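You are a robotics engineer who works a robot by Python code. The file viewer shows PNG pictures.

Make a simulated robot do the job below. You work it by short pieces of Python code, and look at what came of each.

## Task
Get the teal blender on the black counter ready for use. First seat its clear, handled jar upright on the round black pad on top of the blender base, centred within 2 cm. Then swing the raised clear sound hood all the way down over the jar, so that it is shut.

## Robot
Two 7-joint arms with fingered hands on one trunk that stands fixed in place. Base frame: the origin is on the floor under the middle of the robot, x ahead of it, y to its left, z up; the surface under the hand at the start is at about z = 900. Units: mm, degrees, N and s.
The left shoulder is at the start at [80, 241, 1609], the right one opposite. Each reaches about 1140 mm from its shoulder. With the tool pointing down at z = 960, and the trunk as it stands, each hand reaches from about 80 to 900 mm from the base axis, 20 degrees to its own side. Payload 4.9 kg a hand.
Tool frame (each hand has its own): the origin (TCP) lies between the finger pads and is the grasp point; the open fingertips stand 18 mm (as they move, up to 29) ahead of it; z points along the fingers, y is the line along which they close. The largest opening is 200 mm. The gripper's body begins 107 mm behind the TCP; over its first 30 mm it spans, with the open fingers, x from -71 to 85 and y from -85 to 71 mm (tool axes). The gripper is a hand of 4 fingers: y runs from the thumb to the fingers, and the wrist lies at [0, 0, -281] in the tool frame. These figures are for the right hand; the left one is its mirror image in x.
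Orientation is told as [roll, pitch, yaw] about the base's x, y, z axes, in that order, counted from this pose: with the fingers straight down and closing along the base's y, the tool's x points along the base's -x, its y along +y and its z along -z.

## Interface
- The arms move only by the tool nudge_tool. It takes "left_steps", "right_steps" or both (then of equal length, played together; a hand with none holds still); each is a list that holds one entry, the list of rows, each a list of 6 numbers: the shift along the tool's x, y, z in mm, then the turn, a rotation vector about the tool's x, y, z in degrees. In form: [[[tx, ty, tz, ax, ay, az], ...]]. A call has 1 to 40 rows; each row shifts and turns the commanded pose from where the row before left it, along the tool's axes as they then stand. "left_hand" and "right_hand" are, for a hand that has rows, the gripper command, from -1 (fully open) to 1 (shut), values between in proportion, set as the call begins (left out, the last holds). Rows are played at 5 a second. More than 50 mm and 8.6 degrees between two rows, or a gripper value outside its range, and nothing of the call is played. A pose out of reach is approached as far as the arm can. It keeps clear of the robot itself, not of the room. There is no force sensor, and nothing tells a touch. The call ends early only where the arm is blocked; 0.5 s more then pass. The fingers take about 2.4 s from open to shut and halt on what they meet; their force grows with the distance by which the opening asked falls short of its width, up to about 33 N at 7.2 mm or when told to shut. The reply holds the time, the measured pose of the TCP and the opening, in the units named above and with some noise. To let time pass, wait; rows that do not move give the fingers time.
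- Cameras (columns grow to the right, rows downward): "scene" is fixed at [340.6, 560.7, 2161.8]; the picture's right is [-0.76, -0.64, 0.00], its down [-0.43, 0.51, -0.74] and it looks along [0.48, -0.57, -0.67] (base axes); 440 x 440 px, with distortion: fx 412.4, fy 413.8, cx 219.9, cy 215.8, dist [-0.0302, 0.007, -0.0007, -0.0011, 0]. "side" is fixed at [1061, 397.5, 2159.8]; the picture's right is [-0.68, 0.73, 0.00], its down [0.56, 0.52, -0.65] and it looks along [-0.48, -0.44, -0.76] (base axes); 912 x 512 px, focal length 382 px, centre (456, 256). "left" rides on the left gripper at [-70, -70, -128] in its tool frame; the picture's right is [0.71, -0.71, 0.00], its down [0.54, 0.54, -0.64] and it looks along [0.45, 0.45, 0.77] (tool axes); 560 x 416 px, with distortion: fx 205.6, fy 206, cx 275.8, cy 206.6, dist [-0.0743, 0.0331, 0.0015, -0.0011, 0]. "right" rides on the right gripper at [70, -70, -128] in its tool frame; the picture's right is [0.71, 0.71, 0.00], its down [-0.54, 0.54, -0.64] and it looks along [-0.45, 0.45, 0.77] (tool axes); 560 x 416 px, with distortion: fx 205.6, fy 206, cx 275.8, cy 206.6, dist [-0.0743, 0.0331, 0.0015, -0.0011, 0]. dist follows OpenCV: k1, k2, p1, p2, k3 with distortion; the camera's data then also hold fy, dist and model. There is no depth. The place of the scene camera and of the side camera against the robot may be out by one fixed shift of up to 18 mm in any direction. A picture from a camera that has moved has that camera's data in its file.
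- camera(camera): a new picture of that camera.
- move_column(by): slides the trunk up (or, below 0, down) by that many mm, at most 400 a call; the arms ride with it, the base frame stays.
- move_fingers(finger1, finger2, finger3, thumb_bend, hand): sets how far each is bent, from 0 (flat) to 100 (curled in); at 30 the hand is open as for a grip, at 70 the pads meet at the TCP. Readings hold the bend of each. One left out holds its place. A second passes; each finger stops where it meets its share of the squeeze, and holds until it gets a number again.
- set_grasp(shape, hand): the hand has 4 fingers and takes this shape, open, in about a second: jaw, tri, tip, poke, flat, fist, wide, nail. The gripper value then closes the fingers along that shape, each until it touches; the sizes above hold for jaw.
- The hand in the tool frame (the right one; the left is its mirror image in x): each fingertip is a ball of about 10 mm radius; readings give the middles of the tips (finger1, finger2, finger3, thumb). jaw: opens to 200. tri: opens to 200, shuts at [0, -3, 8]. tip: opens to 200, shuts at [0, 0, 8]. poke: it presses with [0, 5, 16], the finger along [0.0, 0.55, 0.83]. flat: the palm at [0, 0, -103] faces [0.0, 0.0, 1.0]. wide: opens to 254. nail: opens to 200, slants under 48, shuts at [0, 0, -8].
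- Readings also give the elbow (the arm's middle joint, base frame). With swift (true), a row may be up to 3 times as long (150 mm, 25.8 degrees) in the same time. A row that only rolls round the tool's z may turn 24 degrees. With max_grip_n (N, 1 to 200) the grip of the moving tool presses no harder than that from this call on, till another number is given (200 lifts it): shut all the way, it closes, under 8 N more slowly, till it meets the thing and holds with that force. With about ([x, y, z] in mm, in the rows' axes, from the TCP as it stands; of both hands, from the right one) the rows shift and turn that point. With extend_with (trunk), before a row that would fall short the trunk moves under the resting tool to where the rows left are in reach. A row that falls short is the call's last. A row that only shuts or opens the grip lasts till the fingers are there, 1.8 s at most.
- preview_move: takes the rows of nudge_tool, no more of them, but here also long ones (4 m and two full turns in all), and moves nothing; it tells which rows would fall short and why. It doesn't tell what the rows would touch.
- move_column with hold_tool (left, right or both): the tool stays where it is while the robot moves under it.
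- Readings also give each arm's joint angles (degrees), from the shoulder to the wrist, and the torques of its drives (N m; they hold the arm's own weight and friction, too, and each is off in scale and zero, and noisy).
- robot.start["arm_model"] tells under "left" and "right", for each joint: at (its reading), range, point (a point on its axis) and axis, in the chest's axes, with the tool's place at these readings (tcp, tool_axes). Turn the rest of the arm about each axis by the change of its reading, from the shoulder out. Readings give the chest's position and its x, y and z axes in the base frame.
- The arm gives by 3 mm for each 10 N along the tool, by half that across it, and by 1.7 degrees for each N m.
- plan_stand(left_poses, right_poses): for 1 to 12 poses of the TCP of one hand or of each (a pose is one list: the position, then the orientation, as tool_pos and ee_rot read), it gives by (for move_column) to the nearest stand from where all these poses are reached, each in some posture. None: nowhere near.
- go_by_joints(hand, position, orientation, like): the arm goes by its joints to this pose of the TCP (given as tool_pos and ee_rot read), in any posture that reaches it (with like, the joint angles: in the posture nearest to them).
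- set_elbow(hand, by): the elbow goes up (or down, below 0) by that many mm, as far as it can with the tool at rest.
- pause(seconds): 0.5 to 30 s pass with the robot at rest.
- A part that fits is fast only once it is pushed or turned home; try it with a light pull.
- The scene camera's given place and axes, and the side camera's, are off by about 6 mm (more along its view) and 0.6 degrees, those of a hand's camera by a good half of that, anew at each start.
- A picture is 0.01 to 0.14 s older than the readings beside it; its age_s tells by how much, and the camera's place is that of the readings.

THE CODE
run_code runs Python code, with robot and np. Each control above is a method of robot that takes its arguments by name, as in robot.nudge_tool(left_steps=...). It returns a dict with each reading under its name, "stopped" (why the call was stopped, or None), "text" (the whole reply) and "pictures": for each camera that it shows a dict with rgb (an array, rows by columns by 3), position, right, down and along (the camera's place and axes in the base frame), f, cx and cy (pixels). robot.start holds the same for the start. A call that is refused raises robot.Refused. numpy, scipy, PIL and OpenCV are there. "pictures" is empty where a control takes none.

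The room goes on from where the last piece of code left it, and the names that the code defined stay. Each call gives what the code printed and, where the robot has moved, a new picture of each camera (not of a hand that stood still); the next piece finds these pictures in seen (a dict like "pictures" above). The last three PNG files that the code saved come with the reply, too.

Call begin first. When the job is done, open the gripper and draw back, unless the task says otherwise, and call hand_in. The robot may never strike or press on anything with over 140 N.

Request:
begin()

```text
The code runs in /workdir/runs/start0.
time_s: 0.0
left_tool_pos: [433.3, 248.3, 1788.6]
left_ee_rot: [0.0, 0.0, 0.1]
left_grip_width: 199.7
left_shape: jaw
left_bend: [30.0, 30.0, 30.0, 30.0]
left_fingertips: [[-109.3, 0.2, 7.7], [-0.3, 110.1, 8.6], [109.8, 0.2, 8.6], [-0.3, -109.7, 7.8]]
left_joint angles: [66.4, 121.6, -44.5, 107.1, -41.5, 115.1, -24.2]
left_joint torques: [1.56, 22.33, 7.67, -5.75, -0.2, -0.26, -0.12]
left_elbow: [253.3, 565.7, 1867.6]
right_tool_pos: [366.9, -478.6, 1731.7]
right_ee_rot: [0.0, 0.1, -0.1]
right_grip_width: 199.9
right_shape: jaw
right_bend: [30.0, 30.0, 30.0, 30.0]
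right_fingertips: [[109.5, -0.3, 8.4], [0.7, 109.7, 8.5], [-109.7, 0.0, 7.8], [0.2, -110.4, 8.1]]
right_joint angles: [-22.4, 115.8, 48.5, 112.6, 47.0, 112.6, -19.1]
right_joint torques: [1.13, 20.87, -10.86, -8.62, -0.1, 0.06, -0.3]
right_elbow: [455.4, -119.1, 1825.4]
trunk travel left (down, up): [-627.0, 213.0]
chest position: [6.0, 1.6, 1608.5]
chest axes: [[1.0, 0.0004, -0.0036], [-0.0004, 1.0, -0.0008], [0.0036, 0.0008, 1.0]]
at 0 s; pictures: scene, right, left, side
```

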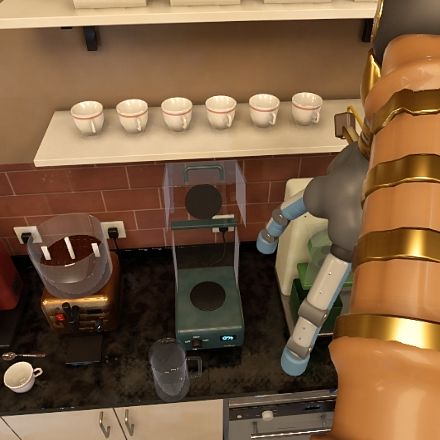

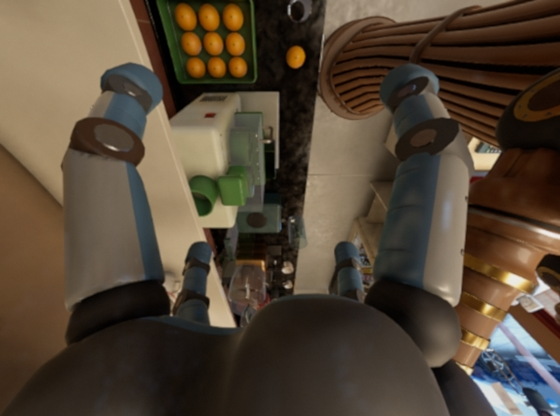

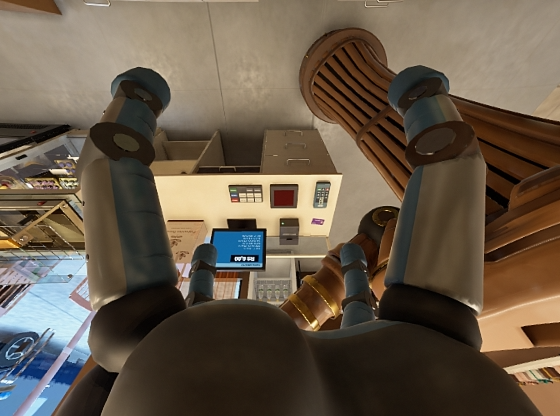

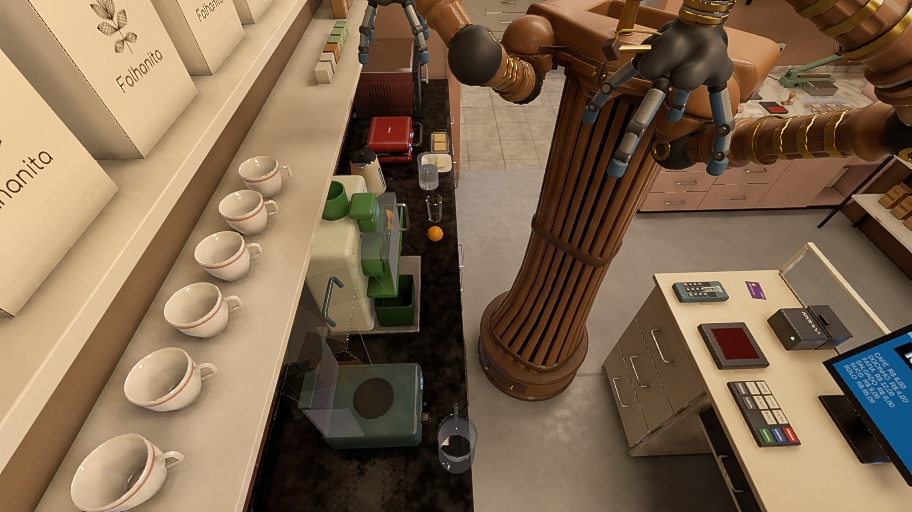

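```python
import numpy as np, cv2, json
from PIL import Image
S=robot.start
print(S.keys())
for k,v in S['pictures'].items():
    print(k,{a:(b if a!='rgb' else b.shape) for a,b in v.items()})
print(S['arm_model'])
def crop(pic,box,s,name):
    im=Image.fromarray(pic['rgb'] if isinstance(pic,dict) else pic).crop(box)
    im=im.resize((im.width*s,im.height*s),Image.BICUBIC); im.save(name)
crop(S['pictures']['scene'],(120,140,280,420),4,'a.png')
crop(S['pictures']['side'],(260,250,500,500),4,'b.png')
```

```text
dict_keys(['stopped', 'text', 'time_s', 'left_tool_pos', 'left_ee_rot', 'left_grip_width', 'left_shape', 'left_bend', 'left_fingertips', 'left_joint angles', 'left_joint torques', 'left_elbow', 'right_tool_pos', 'right_ee_rot', 'right_grip_width', 'right_shape', 'right_bend', 'right_fingertips', 'right_joint angles', 'right_joint torques', 'right_elbow', 'trunk travel left (down, up)', 'chest position', 'chest axes', 'pictures', 'arm_model'])
scene {'position': array([ 340.6,  560.7, 2161.8]), 'right': array([-0.7645, -0.6447,  0.    ]), 'down': array([-0.4339,  0.5145, -0.7396]), 'along': array([ 0.4768, -0.5654, -0.673 ]), 'f': 412.4, 'cx': 219.9, 'cy': 215.8, 'fy': 413.8, 'dist': array([-0.0302,  0.007 , -0.0007, -0.0011,  0.    ]), 'model': 'radial', 'age_s': 0.043, 'rgb': (440, 440, 3)}
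right {'position': array([ 297.4, -549. , 1860.1]), 'right': array([-0.7074,  0.7068,  0.0012]), 'down': array([0.5423, 0.5417, 0.6422]), 'along': array([ 0.4533,  0.4549, -0.7665]), 'f': 205.6, 'cx': 275.8, 'cy': 206.6, 'fy': 206.0, 'dist': array([-0.0743,  0.0331,  0.0015, -0.0011,  0.    ]), 'model': 'radial', 'age_s': 0.032, 'rgb': (416, 560, 3)}
left {'position': array([ 502.4,  178.9, 1918. ]), 'right': array([-0.707 , -0.7072,  0.0011]), 'down': array([-0.5414,  0.5423,  0.6425]), 'along': array([-0.455 ,  0.4537, -0.7663]), 'f': 205.6, 'cx': 275.8, 'cy': 206.6, 'fy': 206.0, 'dist': array([-0.0743,  0.0331,  0.0015, -0.0011,  0.    ]), 'model': 'radial', 'age_s': 0.03, 'rgb': (416, 560, 3)}
side {'position': array([1061. ,  397.5, 2159.8]), 'right': array([-0.6792,  0.7339,  0.    ]), 'down': array([ 0.5565,  0.515 , -0.652 ]), 'along': array([-0.4785, -0.4429, -0.7582]), 'f': 382.2, 'cx': 456.0, 'cy': 256.0, 'age_s': 0.061, 'rgb': (512, 912, 3)}
{'left': {'at': [66.38, 121.59, -44.53, 107.14, -41.47, 115.15, -24.2], 'range': [[-107.0, 107.0], [-66.0, 124.0], [-147.0, 147.0], [2.0, 147.0], [-164.0, 164.0], [-115.0, 115.0], [-172.0, 172.0]], 'point': [[73.8, 239.6, 110.9], [74.2, 239.7, 0.6], [119.7, 344.3, 71.1], [246.3, 562.6, 260.9], [314.5, 476.8, 345.5], [418.0, 245.0, 465.2], [418.4, 245.0, 395.2]], 'axis': [[-0.0036, -0.0008, 1.0], [0.9162, -0.4007, 0.003], [-0.3394, -0.78, -0.5257], [0.8025, 0.0514, -0.5944], [-0.3688, 0.8258, -0.4266], [0.9119, 0.4104, 0.006], [-0.0062, -0.0009, 1.0]], 'slides': [False, False, False, False, False, False, False], 'tcp': [419.7, 245.2, 184.5], 'tool_axes': [[-1.0, -0.0005, -0.0062], [-0.0005, 1.0, 0.0009], [0.0062, 0.0009, -1.0]]}, 'right': {'at': [-22.38, 115.84, 48.46, 112.62, 46.98, 112.6, -19.14], 'range': [[-107.0, 107.0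], [-66.0, 124.0], [-147.0, 147.0], [2.0, 147.0], [-164.0, 164.0], [-115.0, 115.0], [-172.0, 172.0]], 'point': [[73.8, -242.3, 110.5], [74.2, -242.2, 0.2], [185.7, -196.3, 59.1], [446.3, -122.4, 221.3], [438.0, -237.3, 297.9], [352.4, -482.2, 405.0], [352.8, -482.2, 335.0]], 'axis': [[0.0036, 0.0008, -1.0], [0.3807, -0.9247, 0.0006], [0.8307, 0.3423, 0.4391], [0.5565, -0.4884, -0.6721], [-0.305, -0.8726, 0.3816], [0.9447, -0.3278, 0.0055], [0.0061, 0.001, -1.0]], 'slides': [False, False, False, False, False, False, False], 'tcp': [354.1, -482.0, 124.3], 'tool_axes': [[-1.0, 0.0, -0.0061], [0.0, 1.0, 0.001], [0.0061, 0.001, -1.0]]}}
at 0 s; pictures: a.png, b.png
```

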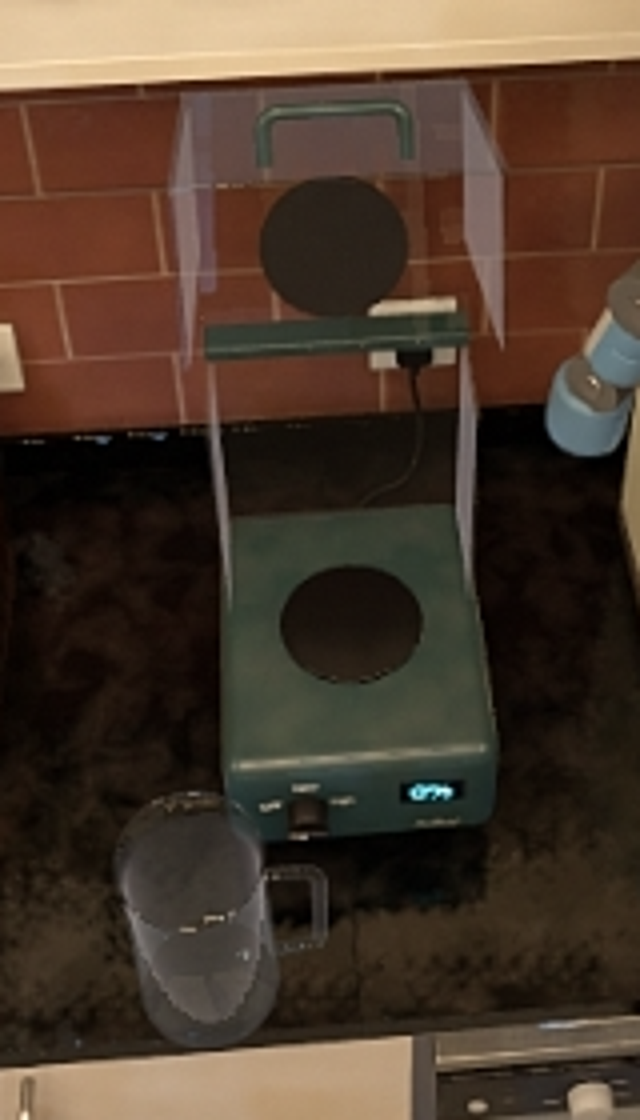

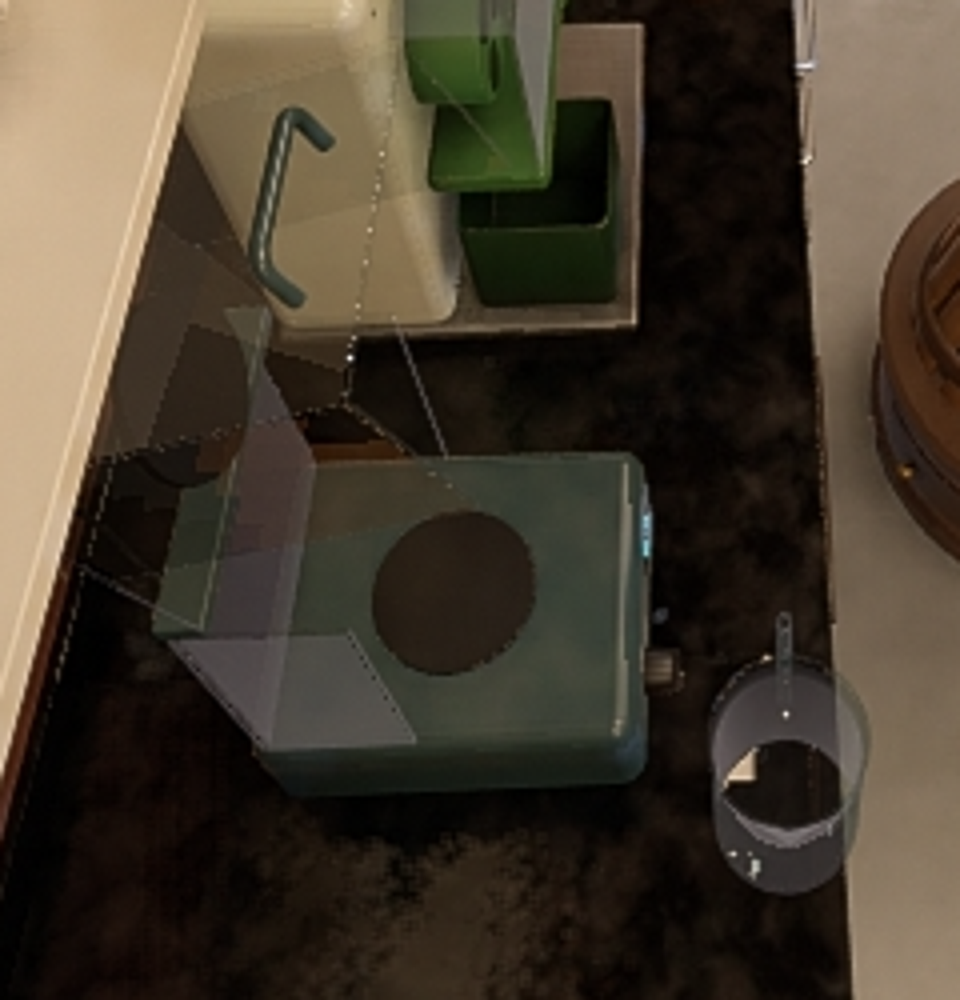

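```python
from scipy.spatial.transform import Rotation as Rot
np.set_printoptions(precision=1,suppress=True)
def K(p):
    return np.array([[p['f'],0,p['cx']],[0,p.get('fy',p['f']),p['cy']],[0,0,1.]])
def ray(p,u,v):
    d=p.get('dist',np.zeros(5))
    xy=cv2.undistortPointsIter(np.array([[[u,v]]],float),K(p),np.array(d,float),None,None,(3,100,1e-9))[0,0]
    r=xy[0]*np.array(p['right'])+xy[1]*np.array(p['down'])+np.array(p['along'])
    return np.array(p['position'],float),r/np.linalg.norm(r)
def proj(p,P):
    P=np.atleast_2d(np.array(P,float))
    Q=(P-p['position'])@np.array([p['right'],p['down'],p['along']]).T
    uv,_=cv2.projectPoints(Q,np.zeros(3),np.zeros(3),K(p),np.array(p.get('dist',np.zeros(5)),float))
    return uv[:,0]
def onz(p,u,v,z):
    o,r=ray(p,u,v); return o+r*(z-o[2])/r[2]
def tri(*obs):
    A=np.zeros((3,3));b=np.zeros(3);R=[]
    for p,u,v in obs:
        o,r=ray(p,u,v);M=np.eye(3)-np.outer(r,r);A+=M;b+=M@o;R.append((o,M))
    X=np.linalg.solve(A,b)
    return X,[round(float(np.linalg.norm(M@(X-o))),1) for o,M in R]
sc=S['pictures']['scene'];sd=S['pictures']['side']
A=lambda x,y:(sc,120+x/4-.5,140+y/4-.5)
B=lambda x,y:(sd,260+x/4-.5,250+y/4-.5)
pts={'pad':(A(351,623),B(454,592)),
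'hoodpad':(A(334,246),B(180,400)),
'hndL':(A(264,112),B(258,268)),'hndR':(A(405,107),B(291,115)),
'hndLb':(A(264,163),B(299,300)),'hndRb':(A(407,155),B(328,146)),
'jartop':(A(190,860),B(790,745)),'jarbot':(A(210,990),B(783,812)),
'knob':(A(308,822),B(675,668)),
'baseFL':(A(232,768),B(620,735)),'baseFR':(A(487,747),B(627,460)),
'hingeL':(A(207,343),B(180,632)),'hingeR':(A(467,325),B(248,310)),
'hoodFL':(A(170,190),B(345,402)),
}
for k,(a,b) in pts.items(): print(k,*tri(a,b))
for uv in [(470,500),(465,400),(459,250),(456,180)]: print(onz(sd,*uv,900))
for uv in [(10,413),(200,400),(320,390)]: print(onz(sc,*uv,900))
```

```text
pad [ 920.4  -64.7 1027.9] [3.7, 3.7]
hoodpad [ 996.6 -137.6 1351.8] [0.0, 0.0]
hndL [ 952.1  -32.  1555.6] [1.5, 1.5]
hndR [ 889.5  -95.2 1554.1] [1.7, 1.7]
hndLb [ 944.2  -22.5 1526.2] [2.7, 2.7]
hndRb [ 880.6  -87.1 1525.9] [2.3, 2.3]
jartop [ 841.   198.5 1086.3] [1.4, 1.4]
jarbot [840.3 195.3 887.8] [6.7, 6.7]
knob [839.4  81.4 987.1] [2.0, 2.0]
baseFL [ 904.    95.9 1018. ] [3.8, 3.8]
baseFR [ 760.7  -48.1 1021.2] [4.4, 4.4]
hingeL [1071.6  -69.3 1257.2] [3.2, 3.2]
hingeR [ 923.2 -215.4 1262.9] [3.9, 3.9]
hoodFL [ 962.4   40.9 1533.7] [2.9, 2.9]
[902.1 303.9 900. ]
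[703.6 106.9 900. ]
[ 231.4 -352.4  900. ]
[-119.8 -695.5  900. ]
[1150.   579.3  900. ]
[741.7 179.2 900. ]
[475.3 -84.8 900. ]
at 0 s; pictures: none, as the robot has not moved
```

```python
th=np.radians(44.4)
V=np.array([np.cos(th),np.sin(th),0]);U=np.array([np.sin(th),-np.cos(th),0]);Z=np.array([0,0,1.])
C=np.array([U,V,Z]).T   # counter->base
cf=lambda P:np.array(P)@C
bf=lambda p:C@np.array(p,float)
print(np.linalg.det(C))
for k,(a,b) in pts.items(): print(k,cf(tri(a,b)[0]))
def line_uz(*obs):
    A=[];b=[]
    for p,u,v in obs:
        o,r=ray(p,u,v);o=cf(o);r=cf(r)
        n=np.array([r[2],-r[0]]);n/=np.linalg.norm(n)
        A.append(n);b.append(n@o[[0,2]])
    return np.linalg.lstsq(np.array(A),np.array(b),rcond=None)[0]
print('shelf',line_uz((sc,35,161),(sc,200,152),(sd,243,500),(sd,305,260)))
print('edge',line_uz((sc,10,413),(sc,200,400),(sd,470,500),(sd,459,250)))
print('cam',cf(sc['position']),cf(sd['position']))
for k in ['left_tool_pos','right_tool_pos','left_elbow','right_elbow']: print(k,cf(S[k]))
crop(sc,(0,0,440,440),2,'a.png')
crop(sd,(0,0,600,512),2,'b.png')
```

```text
1.0
pad [ 690.2  612.3 1027.9]
hoodpad [ 795.6  615.8 1351.8]
hndL [ 689.   657.9 1555.6]
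hndR [ 690.4  568.9 1554.1]
hndLb [ 676.6  658.9 1526.2]
hndRb [ 678.4  568.2 1525.9]
jartop [ 446.6  739.8 1086.3]
jarbot [448.4 737.  887.8]
knob [529.1 656.7 987.1]
baseFL [ 564.  713. 1018.]
baseFR [ 566.6  509.8 1021.2]
hingeL [ 799.3  717.2 1257.2]
hingeR [ 799.8  508.9 1262.9]
hoodFL [ 644.1  716.3 1533.7]
shelf [ 748.8 1556.2]
edge [412.1 851.3]
cam [-162.3  635.7 2161.8] [ 458.3 1036.2 2159.8]
left_tool_pos [ 125.8  483.3 1788.6]
right_tool_pos [ 598.7  -72.7 1731.7]
left_elbow [-227.   576.8 1867.6]
right_elbow [ 403.7  242.  1825.4]
at 0 s; pictures: a.png, b.png
```

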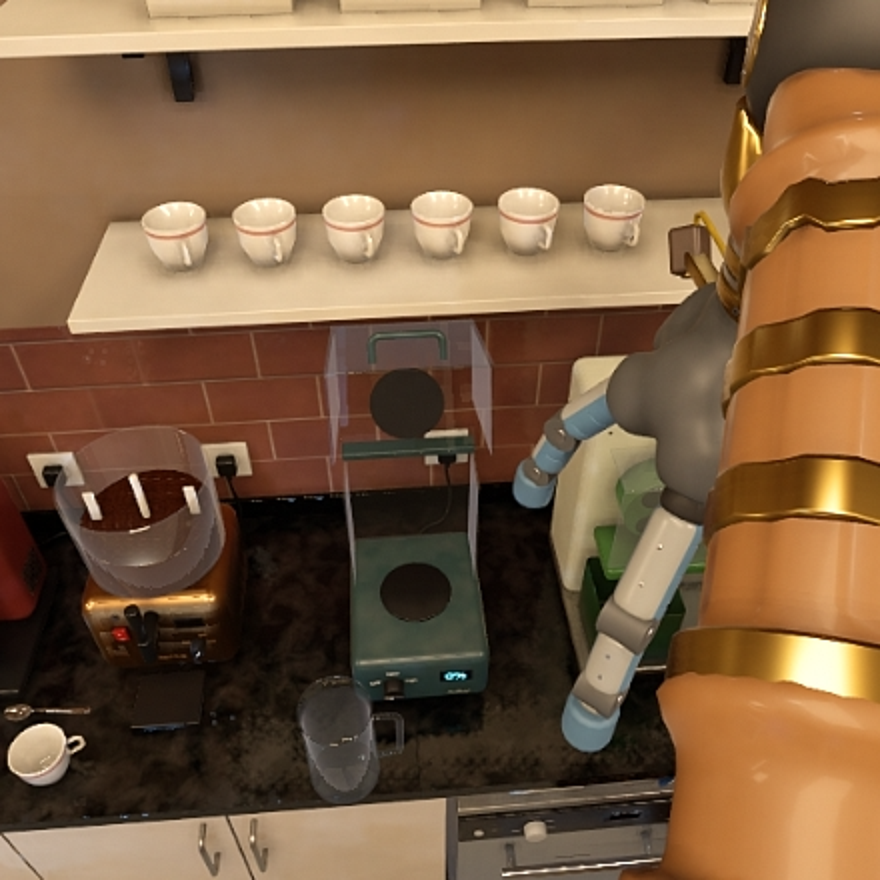

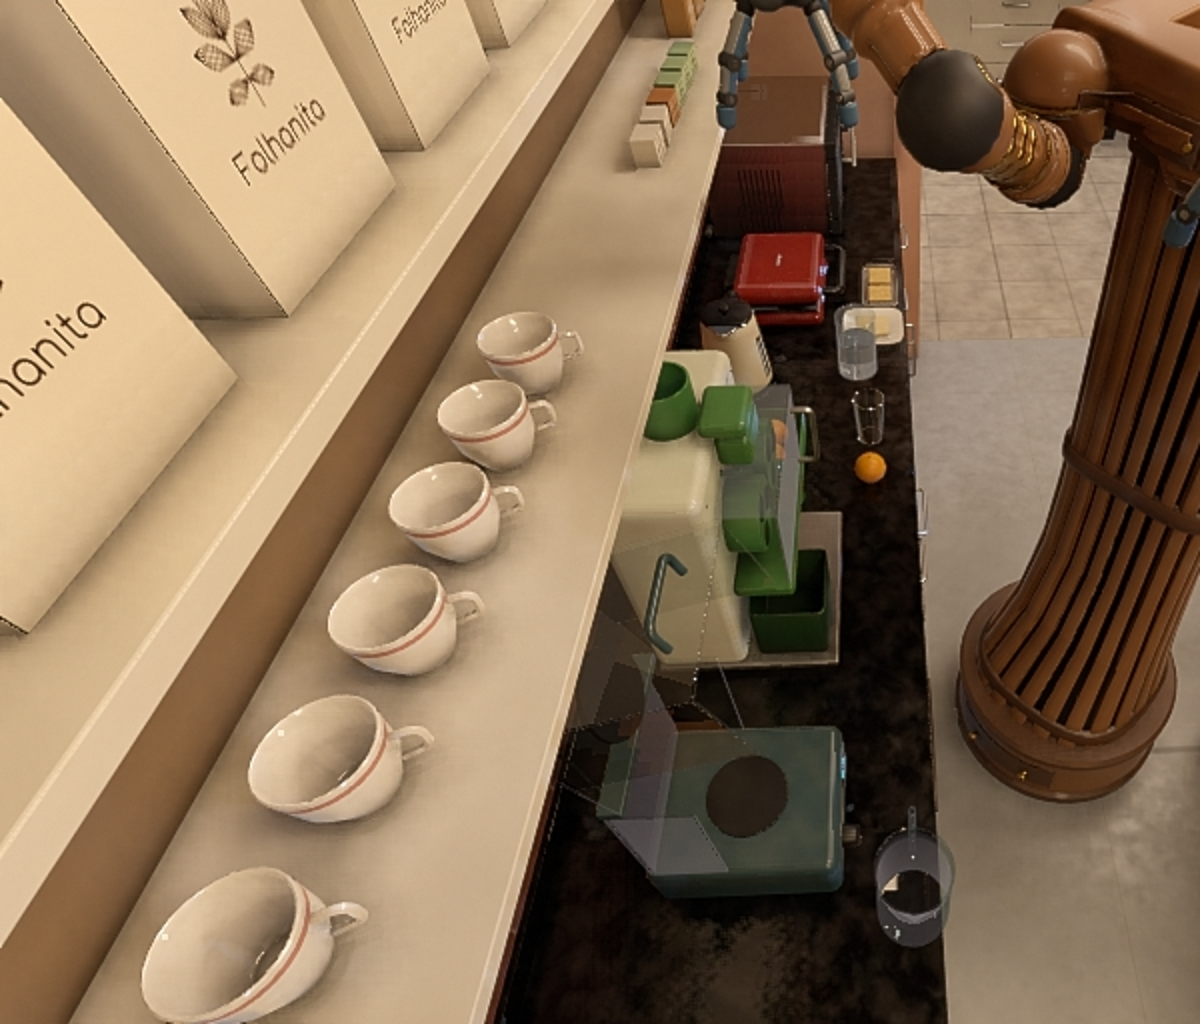

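```python
R0=np.diag([-1.,1,-1])
def rpy2R(r): return Rot.from_euler('xyz',r,degrees=True).as_matrix()@R0
def R2rpy(R): return Rot.from_matrix(R@R0.T).as_euler('xyz',degrees=True)
st=S
def upd(r):
    global st
    st=r
    if r.get('stopped'): print('STOPPED',r['stopped'])
    return r
def pose(h): return np.array(st[h+'_tool_pos'],float),rpy2R(st[h+'_ee_rot'])
def cpose(h):
    p,R=pose(h); return cf(p),C.T@R
def show(h):
    p,R=cpose(h)
    print(h,'uvz',p,'z',np.round(R[:,2],3).tolist(),'y',np.round(R[:,1],3).tolist(),'w',st[h+'_grip_width'],'q',st[h+'_joint angles'],'elbow',cf(st[h+'_elbow']),'chest',st['chest position'][2])
def toolR(az,el,roll):
    # counter frame; az: heading of the fingers from +u toward +v; el: below level; roll 0: y points to the left
    a,e=np.radians([az,el])
    z=np.array([np.cos(a)*np.cos(e),np.sin(a)*np.cos(e),-np.sin(e)])
    y=np.array([-np.sin(a),np.cos(a),0]);x=np.cross(y,z)
    return np.array([x,y,z]).T@Rot.from_euler('z',roll,degrees=True).as_matrix()
def rows_for(p,R,way,mm=30,deg=6):
    rows=[]
    for p1,R1 in way:
        p1=np.array(p1,float)
        rv=Rot.from_matrix(R.T@R1).as_rotvec()
        n=max(1,int(np.ceil(max(np.linalg.norm(p1-p)/mm,np.degrees(np.linalg.norm(rv))/deg))))
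        d=(p1-p)/n;dR=Rot.from_rotvec(rv/n).as_matrix()
        for i in range(n):
            rows.append([float(x) for x in list(R.T@d)+list(np.degrees(rv/n))]);R=R@dR
        p=p1;R=R1
    return rows
def go(h,way,mm=30,deg=6,grip=None,**kw):
    p,R=cpose(h);rows=rows_for(p,R,way,mm,deg)
    for i in range(0,len(rows),40):
        a={h+'_steps':[rows[i:i+40]]}
        if grip is not None:a[h+'_hand']=grip
        r=upd(robot.nudge_tool(**a,**kw))
        if r['stopped']:break
    show(h);return r
def prev(h,way,mm=45,deg=8):
    p,R=cpose(h);rows=rows_for(p,R,way,mm,deg)
    r=robot.preview_move(**{h+'_steps':[rows]});print(len(rows),r['text']);return r
AM=S['arm_model']
def fk(h,q,chz=None):
    m=AM[h];R=np.eye(3);t=np.zeros(3);P=[]
    for i in range(7):
        a=np.array(m['axis'][i]);a=a/np.linalg.norm(a);pt=np.array(m['point'][i])
        P.append(R@pt+t)
        Ri=Rot.from_rotvec(a*np.radians(q[i]-m['at'][i])).as_matrix()
        t=t+R@(pt-Ri@pt);R=R@Ri
    P.append(R@np.array(m['tcp'])+t)
    ca=np.array(st['chest axes']).T;cp=np.array(st['chest position'],float)
    if chz is not None: cp[2]=chz
    return cf(np.array(P)@ca.T+cp),C.T@ca@R@np.array(m['tool_axes']).T
from scipy.optimize import least_squares
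def ik(h,p,R,q0,chz=None,w=0.02):
    rg=np.array(AM[h]['range']);q0=np.clip(q0,rg[:,0]+1,rg[:,1]-1)
    def f(q):
        P,Rq=fk(h,q,chz)
        return np.r_[P[-1]-p,5*np.degrees(Rot.from_matrix(Rq.T@R).as_rotvec()),w*(q-q0)]
    s=least_squares(f,q0,bounds=(rg[:,0],rg[:,1]),max_nfev=60)
    return s.x,np.linalg.norm(s.fun[:6])
for h in ['left','right']:
    P,R=fk(h,st[h+'_joint angles']);print(P);print(np.round(R,2).tolist());show(h)
for chz in [1608,1400,1300]:
  for nm,p,R in [('pick',[447,740,1010],(45,10)),('place',[690,612,1140],(0,10)),('place',[690,612,1140],(15,10)),('hood',[689,613,1555],(0,40)),('hood',[559,613,1056],(0,10))]:
    for roll in [45,135,-45,-135]:
        q,e=ik('left',np.array(p),toolR(*R,roll),np.array([30,30,-20,70,0,0,0.]),chz)
        print(chz,nm,R,roll,q,round(e,1),fk('left',q,chz)[0][3])
```

```text
[[-116.4  226.1 1718.9]
 [-116.4  226.1 1608.6]
 [-159.2  332.  1678.9]
 [-226.4  575.6 1868.1]
 [-117.3  564.7 1952.6]
 [ 121.   477.1 2072.3]
 [ 121.2  477.1 2002.3]
 [ 122.   477.6 1791.6]]
[[-0.7, -0.72, 0.0], [-0.72, 0.7, 0.0], [-0.0, -0.0, -1.0]]
left uvz [ 125.8  483.3 1788.6] z [0.0, 0.0, -1.0] y [-0.716, 0.698, 0.0] w 199.7 q [66.4, 121.6, -44.5, 107.1, -41.5, 115.1, -24.2] elbow [-227.   576.8 1867.6] chest 1608.5
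[[ 228.1 -111.  1718.9]
 [ 228.1 -110.9 1608.6]
 [ 273.3    1.1 1667. ]
 [ 403.1  239.7 1828. ]
 [ 479.7  153.8 1904.7]
 [ 595.3  -78.2 2012.4]
 [ 595.5  -78.2 1942.4]
 [ 595.7  -77.9 1731.7]]
[[-0.7, -0.71, 0.0], [-0.71, 0.7, 0.0], [-0.0, 0.0, -1.0]]
right uvz [ 598.7  -72.7 1731.7] z [-0.001, -0.001, -1.0] y [-0.713, 0.701, 0.0] w 199.9 q [-22.4, 115.8, 48.5, 112.6, 47.0, 112.6, -19.1] elbow [ 403.7  242.  1825.4] chest 1608.5
1608 pick (45, 10) 45 [ 21.7   6.6 -30.3  74.7  97.2   7.2 -47.6] 0.2 [ -63.6  298.  1168. ]
1608 pick (45, 10) 135 [ 17.9   6.3 -25.9  74.8 -82.1  -6.7  41.1] 0.2 [ -61.7  295.3 1167.8]
1608 pick (45, 10) -45 [ 17.1   6.3 -24.9  74.8  97.4   6.6  41.4] 0.1 [ -61.2  294.8 1167.8]
1608 pick (45, 10) -135 [ 24.6   6.8 -33.8  74.8 -82.3  -7.6 -47.5] 0.0 [ -65.3  300.1 1168.2]
1608 place (0, 10) 45 [  1.   28.2 -17.9  62.6  79.9 -32.  -29.4] 0.0 [  62.1  396.1 1232.8]
1608 place (0, 10) 135 [ 26.2  46.3 -80.4  62.5 -28.6   8.4  28.8] 0.1 [  24.7  524.8 1304. ]
1608 place (0, 10) -45 [ -2.1  27.8 -12.6  62.6  77.9 -33.6  60. ] 0.0 [  67.2  387.8 1231.6]
1608 place (0, 10) -135 [ 23.4  39.7 -66.5  62.5 -65.6  14.  -35.3] 0.0 [  26.2  491.1 1274.8]
1608 place (15, 10) 45 [  7.9  25.8 -36.4  70.   36.9 -12.1  22.8] 0.0 [  36.9  391.9 1220. ]
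1608 place (15, 10) 135 [ 20.2  32.6 -60.9  70.   -2.2  -8.9 -14.1] 0.0 [  22.5  446.5 1242.4]
1608 place (15, 10) -45 [-10.3  22.7  -7.7  70.   48.8 -18.1  88.3] 0.0 [  58.6  343.4 1211.6]
1608 place (15, 10) -135 [  -6.3   23.   -13.7   70.  -132.3   16.9    1.9] 0.1 [  53.8  352.8 1212.4]
1608 hood (0, 40) 45 [  0.5  64.7 -21.   78.9  39.9 -89.1  35.5] 0.0 [ 186.2  518.9 1451.9]
1608 hood (0, 40) 135 [ 10.8  70.3 -39.4  78.9  52.9 -80.5 -46.2] 0.0 [ 144.2  571.2 1487.3]
1608 hood (0, 40) -45 [-16.8  62.8   7.   78.8  19.7 -97.5 111. ] 0.0 [ 245.9  431.6 1440.3]
1608 hood (0, 40) -135 [ 26.  104.6 -92.2  78.8 -83.4  41.2  55.7] 0.0 [  59.6  623.9 1719.7]
1608 hood (0, 10) 45 [ 13.3  14.7 -19.9  70.7  85.9 -40.  -41.6] 0.0 [ -26.3  348.1 1185.5]
1608 hood (0, 10) 135 [ 45.3  27.9 -76.   70.6 -62.5  21.8  41. ] 0.1 [ -79.5  444.9 1217.8]
1608 hood (0, 10) -45 [ 12.4  14.6 -18.7  70.7  85.6 -40.2  48.4] 0.0 [ -25.3  346.9 1185.4]
1608 hood (0, 10) -135 [ 43.9  25.9 -71.6  70.6 -67.9  23.9 -46.5] 0.1 [ -75.4  432.5 1211.5]
1400 pick (45, 10) 45 [ 14.9   5.8 -21.2 104.2 -10.3 -30.3  56.9] 0.0 [-62.  291.7 959.3]
1400 pick (45, 10) 135 [ 24.5   6.3 -31.8 104.2 -11.5 -30.5 -30.7] 0.0 [-67.1 298.1 959.7]
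1400 pick (45, 10) -45 [  6.7   5.6 -12.3 104.2  -9.3 -30.1 145.1] 0.0 [-58.1 287.1 959.1]
1400 pick (45, 10) -135 [ 63.   33.5 -94.4 104.2 -29.9 -42.4 -71. ] 0.1 [-155.3  470.4 1025.4]
1400 place (0, 10) 45 [ 11.6  34.7 -31.8  85.4  53.7 -40.7  13.6] 0.0 [  55.5  452.8 1052.7]
1400 place (0, 10) 135 [ 33.7  67.1 -91.2  85.4  23.9  -9.8  -0.9] 0.0 [   0.5  622.9 1225.5]
1400 place (0, 10) -45 [ -0.5  31.9 -13.2  85.4  50.8 -46.8  96.7] 0.0 [  81.5  411.2 1042.1]
1400 place (0, 10) -135 [  18.9   38.1  -44.    85.3 -124.6   35.9   19. ] 0.0 [  38.4  483.8 1066.6]
1400 place (15, 10) 45 [  2.1  29.4 -24.3  91.7  21.  -38.5  38.1] 0.0 [  66.2  401.4 1029.2]
1400 place (15, 10) 135 [ 22.5  39.5 -57.3  91.7  14.1 -33.5 -25.2] 0.0 [  28.6  492.8 1069.3]
1400 place (15, 10) -45 [-14.5  27.6  -1.2  91.7  22.7 -41.8 115.6] 0.0 [  92.9  351.5 1023.2]
1400 place (15, 10) -135 [ 31.4  65.9 -92.4  91.7  -7.2 -31.5 -58.8] 0.0 [  15.6  613.9 1216.3]
1400 hood (0, 40) 45 [ -5.3  86.7 -13.1  61.6  38.7 -97.3  34.1] 0.0 [ 231.8  509.3 1415. ]
1400 hood (0, 40) 135 [  2.5  89.6 -28.1  61.6  53.5 -90.9 -49.7] 0.0 [ 197.  546. 1434.]
1400 hood (0, 40) -45 [ -19.3   86.7   12.7   61.5   11.8 -103.8  110.3] 0.0 [ 281.7  433.4 1414.8]
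1400 hood (0, 40) -135 [ 20.6 118.9 -88.8  61.5 -63.5  54.2  43.6] 0.0 [  79.1  567.5 1616.7]
1400 hood (0, 10) 45 [ 24.5  17.8 -32.3  97.6  60.6 -47.3  -1.4] 0.0 [-37.8 378.2 985. ]
1400 hood (0, 10) 135 [  28.    18.5  -36.8   97.6 -118.8   46.1   89.5] 0.1 [-43.5 385.3 986.6]
1400 hood (0, 10) -45 [ 16.6  16.6 -22.2  97.6  59.6 -49.8  86.7] 0.0 [-25.9 364.  982.5]
1400 hood (0, 10) -135 [  35.5   20.8  -47.1   97.6 -117.6   42.9    1.9] 0.0 [-57.7 404.1 992.1]
1300 pick (45, 10) 45 [ 13.   10.6 -19.9 113.2  -7.5 -43.8  55. ] 0.0 [-41.6 321.7 867.8]
1300 pick (45, 10) 135 [ 25.3  11.8 -33.8 113.2  -8.7 -44.2 -31. ] 0.0 [-53.6 336.7 869.5]
1300 pick (45, 10) -45 [  2.9  10.1  -8.5 113.2  -6.6 -43.6 142.1] 0.0 [-32.9 311.1 867.2]
1300 pick (45, 10) -135 [ 58.9  46.9 -93.8 113.2 -19.3 -54.9 -68.8] 0.0 [-157.9  550.6  992.6]
1300 place (0, 10) 45 [ 10.4  40.6 -29.5  90.5  48.5 -48.4  23.9] 0.0 [ 78.4 478.6 984. ]
1300 place (0, 10) 135 [ 33.8  69.1 -81.7  90.5  44.7 -19.7 -20.6] 0.0 [   1.3  631.3 1146.5]
1300 place (0, 10) -45 [ -3.   37.6  -9.5  90.5  44.8 -55.4 105.6] 0.0 [112.6 427.7 970.7]
1300 place (0, 10) -135 [  20.5   46.   -46.3   90.4 -128.8   41.2   32.5] 0.1 [  49.2  526.2 1010. ]
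1300 place (15, 10) 45 [  0.6  35.7 -22.2  96.7  19.5 -49.1  42.6] 0.0 [ 96.8 426.2 959.3]
1300 place (15, 10) 135 [ 20.1  45.5 -52.7  96.7  18.1 -43.5 -24.9] 0.0 [  51.8  519.4 1004.7]
1300 place (15, 10) -45 [-16.5  33.9   1.6  96.7  19.  -52.7 119.6] 0.0 [131.  365.  952.1]
1300 place (15, 10) -135 [ 31.6  76.5 -91.1  96.7   4.3 -35.9 -59.9] 0.0 [  20.5  640.7 1195.2]
1300 hood (0, 40) 45 [ -9.1 101.   -7.8  43.6  33.9 -96.8  29.2] 0.0 [ 233.5  478.1 1425.5]
1300 hood (0, 40) 135 [ -4.1 102.2 -20.   43.6  47.2 -93.3 -56.7] 0.0 [ 214.4  499.5 1432.4]
1300 hood (0, 40) -45 [ -16.6  101.1   10.    43.6   13.8 -100.   111.9] 0.0 [ 256.8  441.7 1426.3]
1300 hood (0, 40) -135 [ 12.4 122.4 -85.4  43.6 -62.3  66.2  36.9] 0.0 [ 117.8  522.7 1542.7]
1300 hood (0, 10) 45 [ 24.7  23.7 -32.9 105.2  54.4 -53.1  13.1] 0.0 [-23.8 417.6 904.7]
1300 hood (0, 10) 135 [ 52.1  67.6 -97.  105.1  23.8 -13.   -1.4] 0.0 [-130.9  639.3 1124.9]
1300 hood (0, 10) -45 [ 14.2  21.7 -19.4 105.2  53.  -57.   99.6] 0.0 [ -3.  393.3 899.1]
1300 hood (0, 10) -135 [  33.    26.5  -44.3  105.1 -124.4   49.2   16.7] 0.0 [-43.4 442.1 913.3]
at 0 s; pictures: none, as the robot has not moved
```

```python
tgt=(np.array([280,560,1330.]),toolR(25,5,-45))
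r=prev('left',[tgt])
q0=np.array(st['left_joint angles'])
for seed in [[0,30,-15,90,50,-40,90],[30,60,-60,100,-30,-30,60],[30,60,-60,100,-100,30,-100],[40,80,-60,100,0,-60,100]]:
    q1,e=ik('left',*tgt,np.array(seed,float));print(q1,e)
    for s in np.linspace(0,1,6):
        P,R=fk('left',q0+(q1-q0)*s);print('   ',P[3],P[5],P[7])
```

```text
11 left hand would fall short: row 6, 7, 8, 9, 10, 11 (row 6: joint 4 at its end (1 is at the shoulder); short by 34.0 mm and 6.0 degrees; another posture of the arm reaches the last pose; with extend_with the robot looks for a place from which the rows are in reach)
left fingertips at the last pose, as now bent (base frame): [[635.0, 257.0, 1408.0], [622.0, 262.0, 1254.0], [567.0, 117.0, 1254.0], [580.0, 112.0, 1409.0]]
[ 12.  -20.1  -0.9 141.6  45.3 -47.5  97.2] 0.006332914674496449
    [-226.4  575.6 1868.1] [ 121.   477.1 2072.3] [ 122.   477.6 1791.6]
    [-178.5  666.9 1667.6] [  76.1  566.2 1979.3] [ 172.7  341.2 1842. ]
    [ -99.5  646.8 1452.5] [  71.5  629.6 1830.1] [ 115.6  392.  1972.9]
    [ -48.7  516.5 1272.9] [  85.3  630.7 1648.6] [ 118.5  613.9 1926.8]
    [ -71.7  320.6 1171.9] [  80.2  559.1 1475.5] [ 223.8  723.8 1651.7]
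    [-177.4  128.6 1174.6] [  26.6  441.8 1354.5] [ 280.  560. 1330.]
[ 39.7 -22.2 -22.2 141.6  48.5 -55.4  87.8] 0.01487715779689591
    [-226.4  575.6 1868.1] [ 121.   477.1 2072.3] [ 122.   477.6 1791.6]
    [-218.6  660.  1662.5] [  65.8  594.1 1957.3] [ 177.9  373.  1825.5]
    [-174.7  639.6 1443.5] [  44.4  657.9 1795.2] [ 139.4  442.7 1948.3]
    [-125.1  514.1 1264.3] [  43.2  650.9 1617.9] [ 123.2  665.5 1886.6]
    [ -98.8  314.  1168.6] [  43.   572.4 1460.6] [ 198.3  757.3 1603.8]
    [-111.6   91.7 1180.2] [  26.6  441.8 1354.6] [ 280.  560. 1330.]
[  40.8  -22.4  -23.   141.6 -131.4   55.8  -92.6] 0.009841944317526462
    [-226.4  575.6 1868.1] [ 121.   477.1 2072.3] [ 122.   477.6 1791.6]
    [-220.1  659.7 1662.1] [  65.2  595.3 1956.3] [ 191.9  540.9 1711.8]
    [-177.6  638.9 1442.8] [  43.1  659.2 1793.5] [ 265.1  575.2 1643.7]
    [-128.   513.3 1263.6] [  41.3  651.7 1616.1] [ 313.   598.3 1569.7]
    [ -99.7  313.  1168.4] [  41.4  572.8 1459.4] [ 320.5  602.6 1463.8]
    [-108.7   90.2 1180.7] [  26.6  441.8 1354.4] [ 280.  560. 1330.]
[ 41.8 -22.6 -23.8 141.6  48.7 -56.1  87.1] 0.016760099193858805
    [-226.4  575.6 1868.1] [ 121.   477.1 2072.3] [ 122.   477.6 1791.6]
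    [-221.6  659.4 1661.8] [  64.6  596.4 1955.4] [ 178.1  375.6 1824.3]
    [-180.3  638.2 1442.3] [  41.8  660.3 1791.9] [ 140.6  447.5 1946.1]
    [-130.7  512.5 1263.1] [  39.6  652.3 1614.6] [ 122.7  670.6 1882.1]
    [-100.5  312.1 1168.2] [  40.   572.9 1458.6] [ 195.8  760.  1598.4]
    [-105.8   89.  1181.2] [  26.6  441.8 1354.6] [ 280.  560. 1330.]
at 0 s; pictures: scene, side
```

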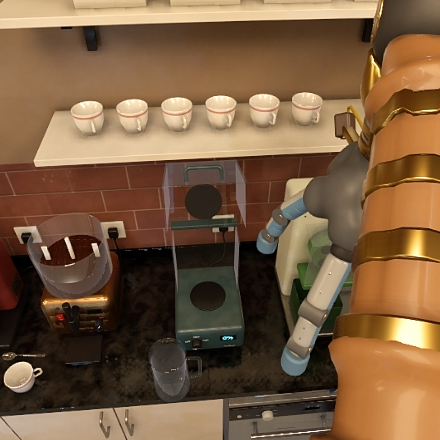

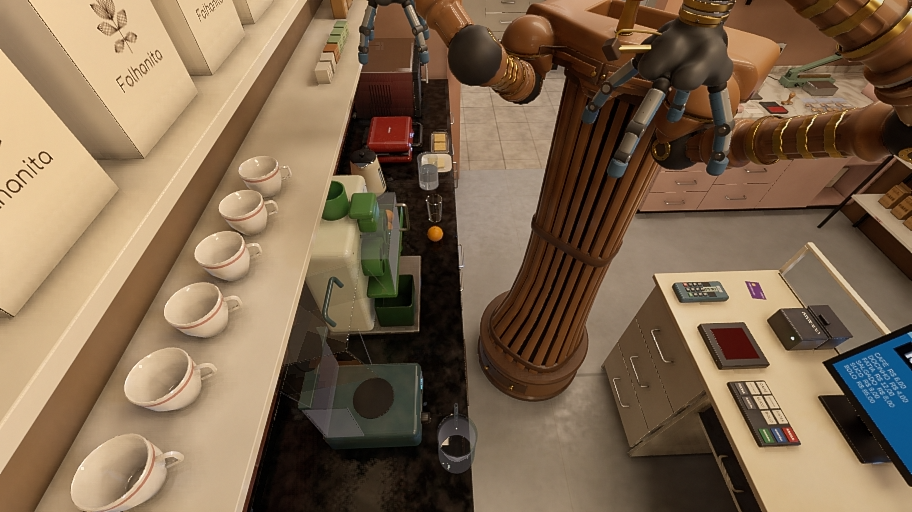

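```python
def goj(h,p,R,like):
    r=upd(robot.go_by_joints(hand=h,position=[float(x) for x in bf(p)],orientation=[float(x) for x in R2rpy(C@R)],like=[float(x) for x in like]));show(h);return r
tgt=(np.array([290,660,1280.]),toolR(20,5,-45))
q1,e=ik('left',*tgt,np.array([40.8,-10,-23,130,-131,55,-92]));print(q1,e)
for s in np.linspace(0,1,6):
    P,R=fk('left',q0+(q1-q0)*s);print('   ',P[3],P[5],P[7])
r=goj('left',*tgt,q1);print(r['text'])
```

```text
[  43.1   -8.6  -19.5  124.1 -117.9   58.1 -100.1] 0.003544921979121333
    [-226.4  575.6 1868.1] [ 121.   477.1 2072.3] [ 122.   477.6 1791.6]
    [-223.1  655.7 1683.8] [  60.9  602.8 1981.6] [ 187.2  544.2 1737.8]
    [-188.2  651.5 1484.3] [  31.4  693.2 1833.8] [ 250.6  603.4 1683.2]
    [-142.8  559.6 1309.1] [  26.1  723.3 1650.8] [ 294.9  660.4 1600.1]
    [-109.2  396.9 1193.4] [  30.6  679.4 1463.2] [ 311.   692.6 1463.2]
    [-103.1  197.7 1160.7] [  27.2  564.3 1304.4] [ 290.  660. 1280.]
left uvz [ 289.1  659.8 1281.3] z [0.937, 0.339, -0.089] y [-0.3, 0.646, -0.702] w 199.7 q [72.6, 87.2, -135.4, 125.4, -63.0, -45.6, -91.6] elbow [-301.7  630.1 1557.7] chest 1606.2
time_s: 6.4
left_tool_pos: [673.7, 255.1, 1281.3]
left_ee_rot: [-82.8, -45.0, 59.2]
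left_grip_width: 199.7
left_shape: jaw
left_bend: [30.0, 30.0, 30.0, 30.0]
left_fingertips: [[-109.3, 0.2, 7.7], [-0.3, 110.1, 8.6], [109.8, 0.2, 8.6], [-0.3, -109.7, 7.8]]
left_joint angles: [72.6, 87.2, -135.4, 125.4, -63.0, -45.6, -91.6]
left_joint torques: [1.72, 28.99, 9.61, 3.99, -0.97, -2.22, -0.05]
left_elbow: [239.1, 656.4, 1557.7]
right_tool_pos: [366.6, -478.5, 1731.6]
right_ee_rot: [-0.1, 0.1, -0.1]
right_grip_width: 199.9
right_shape: jaw
right_bend: [30.0, 30.0, 30.0, 30.0]
right_fingertips: [[109.5, -0.3, 8.4], [0.7, 109.7, 8.5], [-109.7, 0.0, 7.8], [0.2, -110.4, 8.1]]
right_joint angles: [-22.3, 116.1, 48.4, 112.2, 46.8, 112.8, -19.1]
right_joint torques: [0.27, 21.3, -10.08, -8.88, -0.16, 0.03, -0.3]
right_elbow: [452.3, -121.6, 1825.7]
trunk travel left (down, up): [-627.0, 213.0]
chest position: [5.7, 2.0, 1606.2]
chest axes: [[1.0, 0.0, -0.0036], [0.0, 1.0, -0.0012], [0.0036, 0.0012, 1.0]]
at 6 s; pictures: scene, left, side
```

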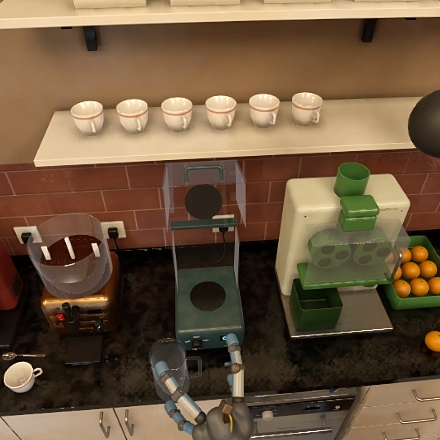

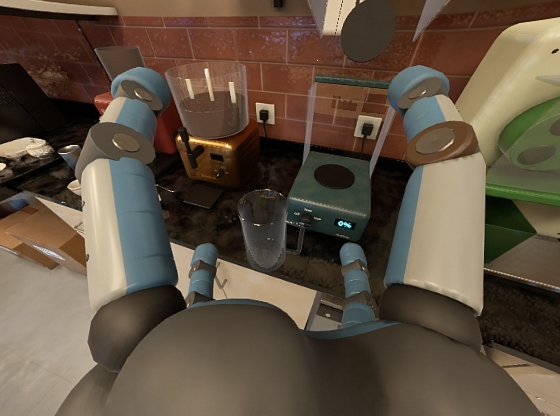

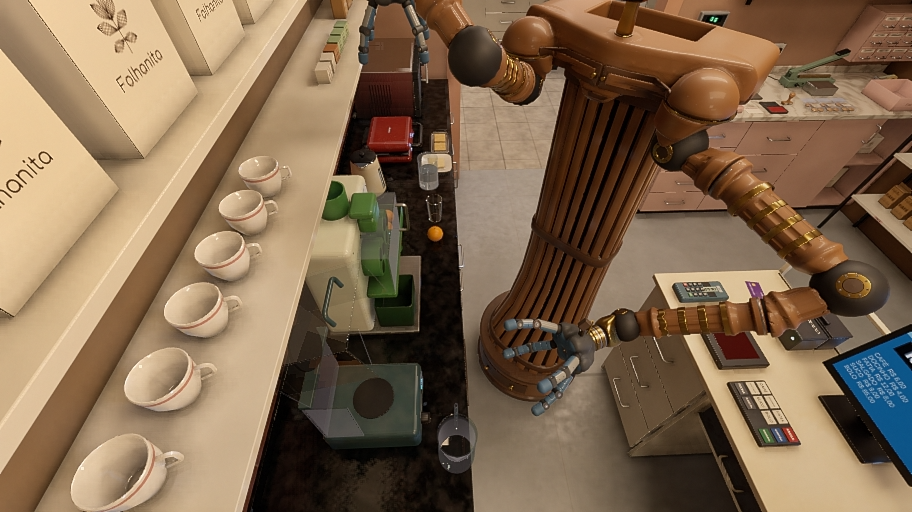

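```python
L1=seen['left'];sc1=seen['scene'];sd1=seen['side']
def grid(pic,box,s,name,gain=1.0,marks=None,step=10):
    im=np.clip((pic['rgb']/255.)**(1/gain)*255,0,255).astype(np.uint8)
    im=im[box[1]:box[3],box[0]:box[2]]
    im=cv2.resize(im,None,fx=s,fy=s,interpolation=cv2.INTER_CUBIC)
    for x in range((box[0]//step+1)*step,box[2],step):
        X=int((x-box[0]+.5)*s);cv2.line(im,(X,0),(X,6),(255,255,0),1)
        if x%(2*step)==0:cv2.putText(im,str(x),(X-12,18),0,.4,(255,255,0),1)
    for y in range((box[1]//step+1)*step,box[3],step):
        Y=int((y-box[1]+.5)*s);cv2.line(im,(0,Y),(6,Y),(255,255,0),1)
        if y%(2*step)==0:cv2.putText(im,str(y),(8,Y+4),0,.4,(255,255,0),1)
    if marks is not None:
        for uv in proj(pic,np.array(marks)@C.T):
            cv2.circle(im,(int((uv[0]-box[0]+.5)*s),int((uv[1]-box[1]+.5)*s)),1,(255,0,0),-1)
    Image.fromarray(im).save(name)
def circ(u,v,z,r,n=24):
    a=np.linspace(0,2*np.pi,n,endpoint=False);return np.c_[u+r*np.cos(a),v+r*np.sin(a),z+0*a]
grid(L1,(220,130,400,290),6,'a.png',1.5)
grid(sd1,(420,390,500,490),9,'b.png',1.5)
grid(sc,(135,325,215,415),9,'c.png',1.5)
```

```text
at 6 s; pictures: a.png, b.png, c.png
```

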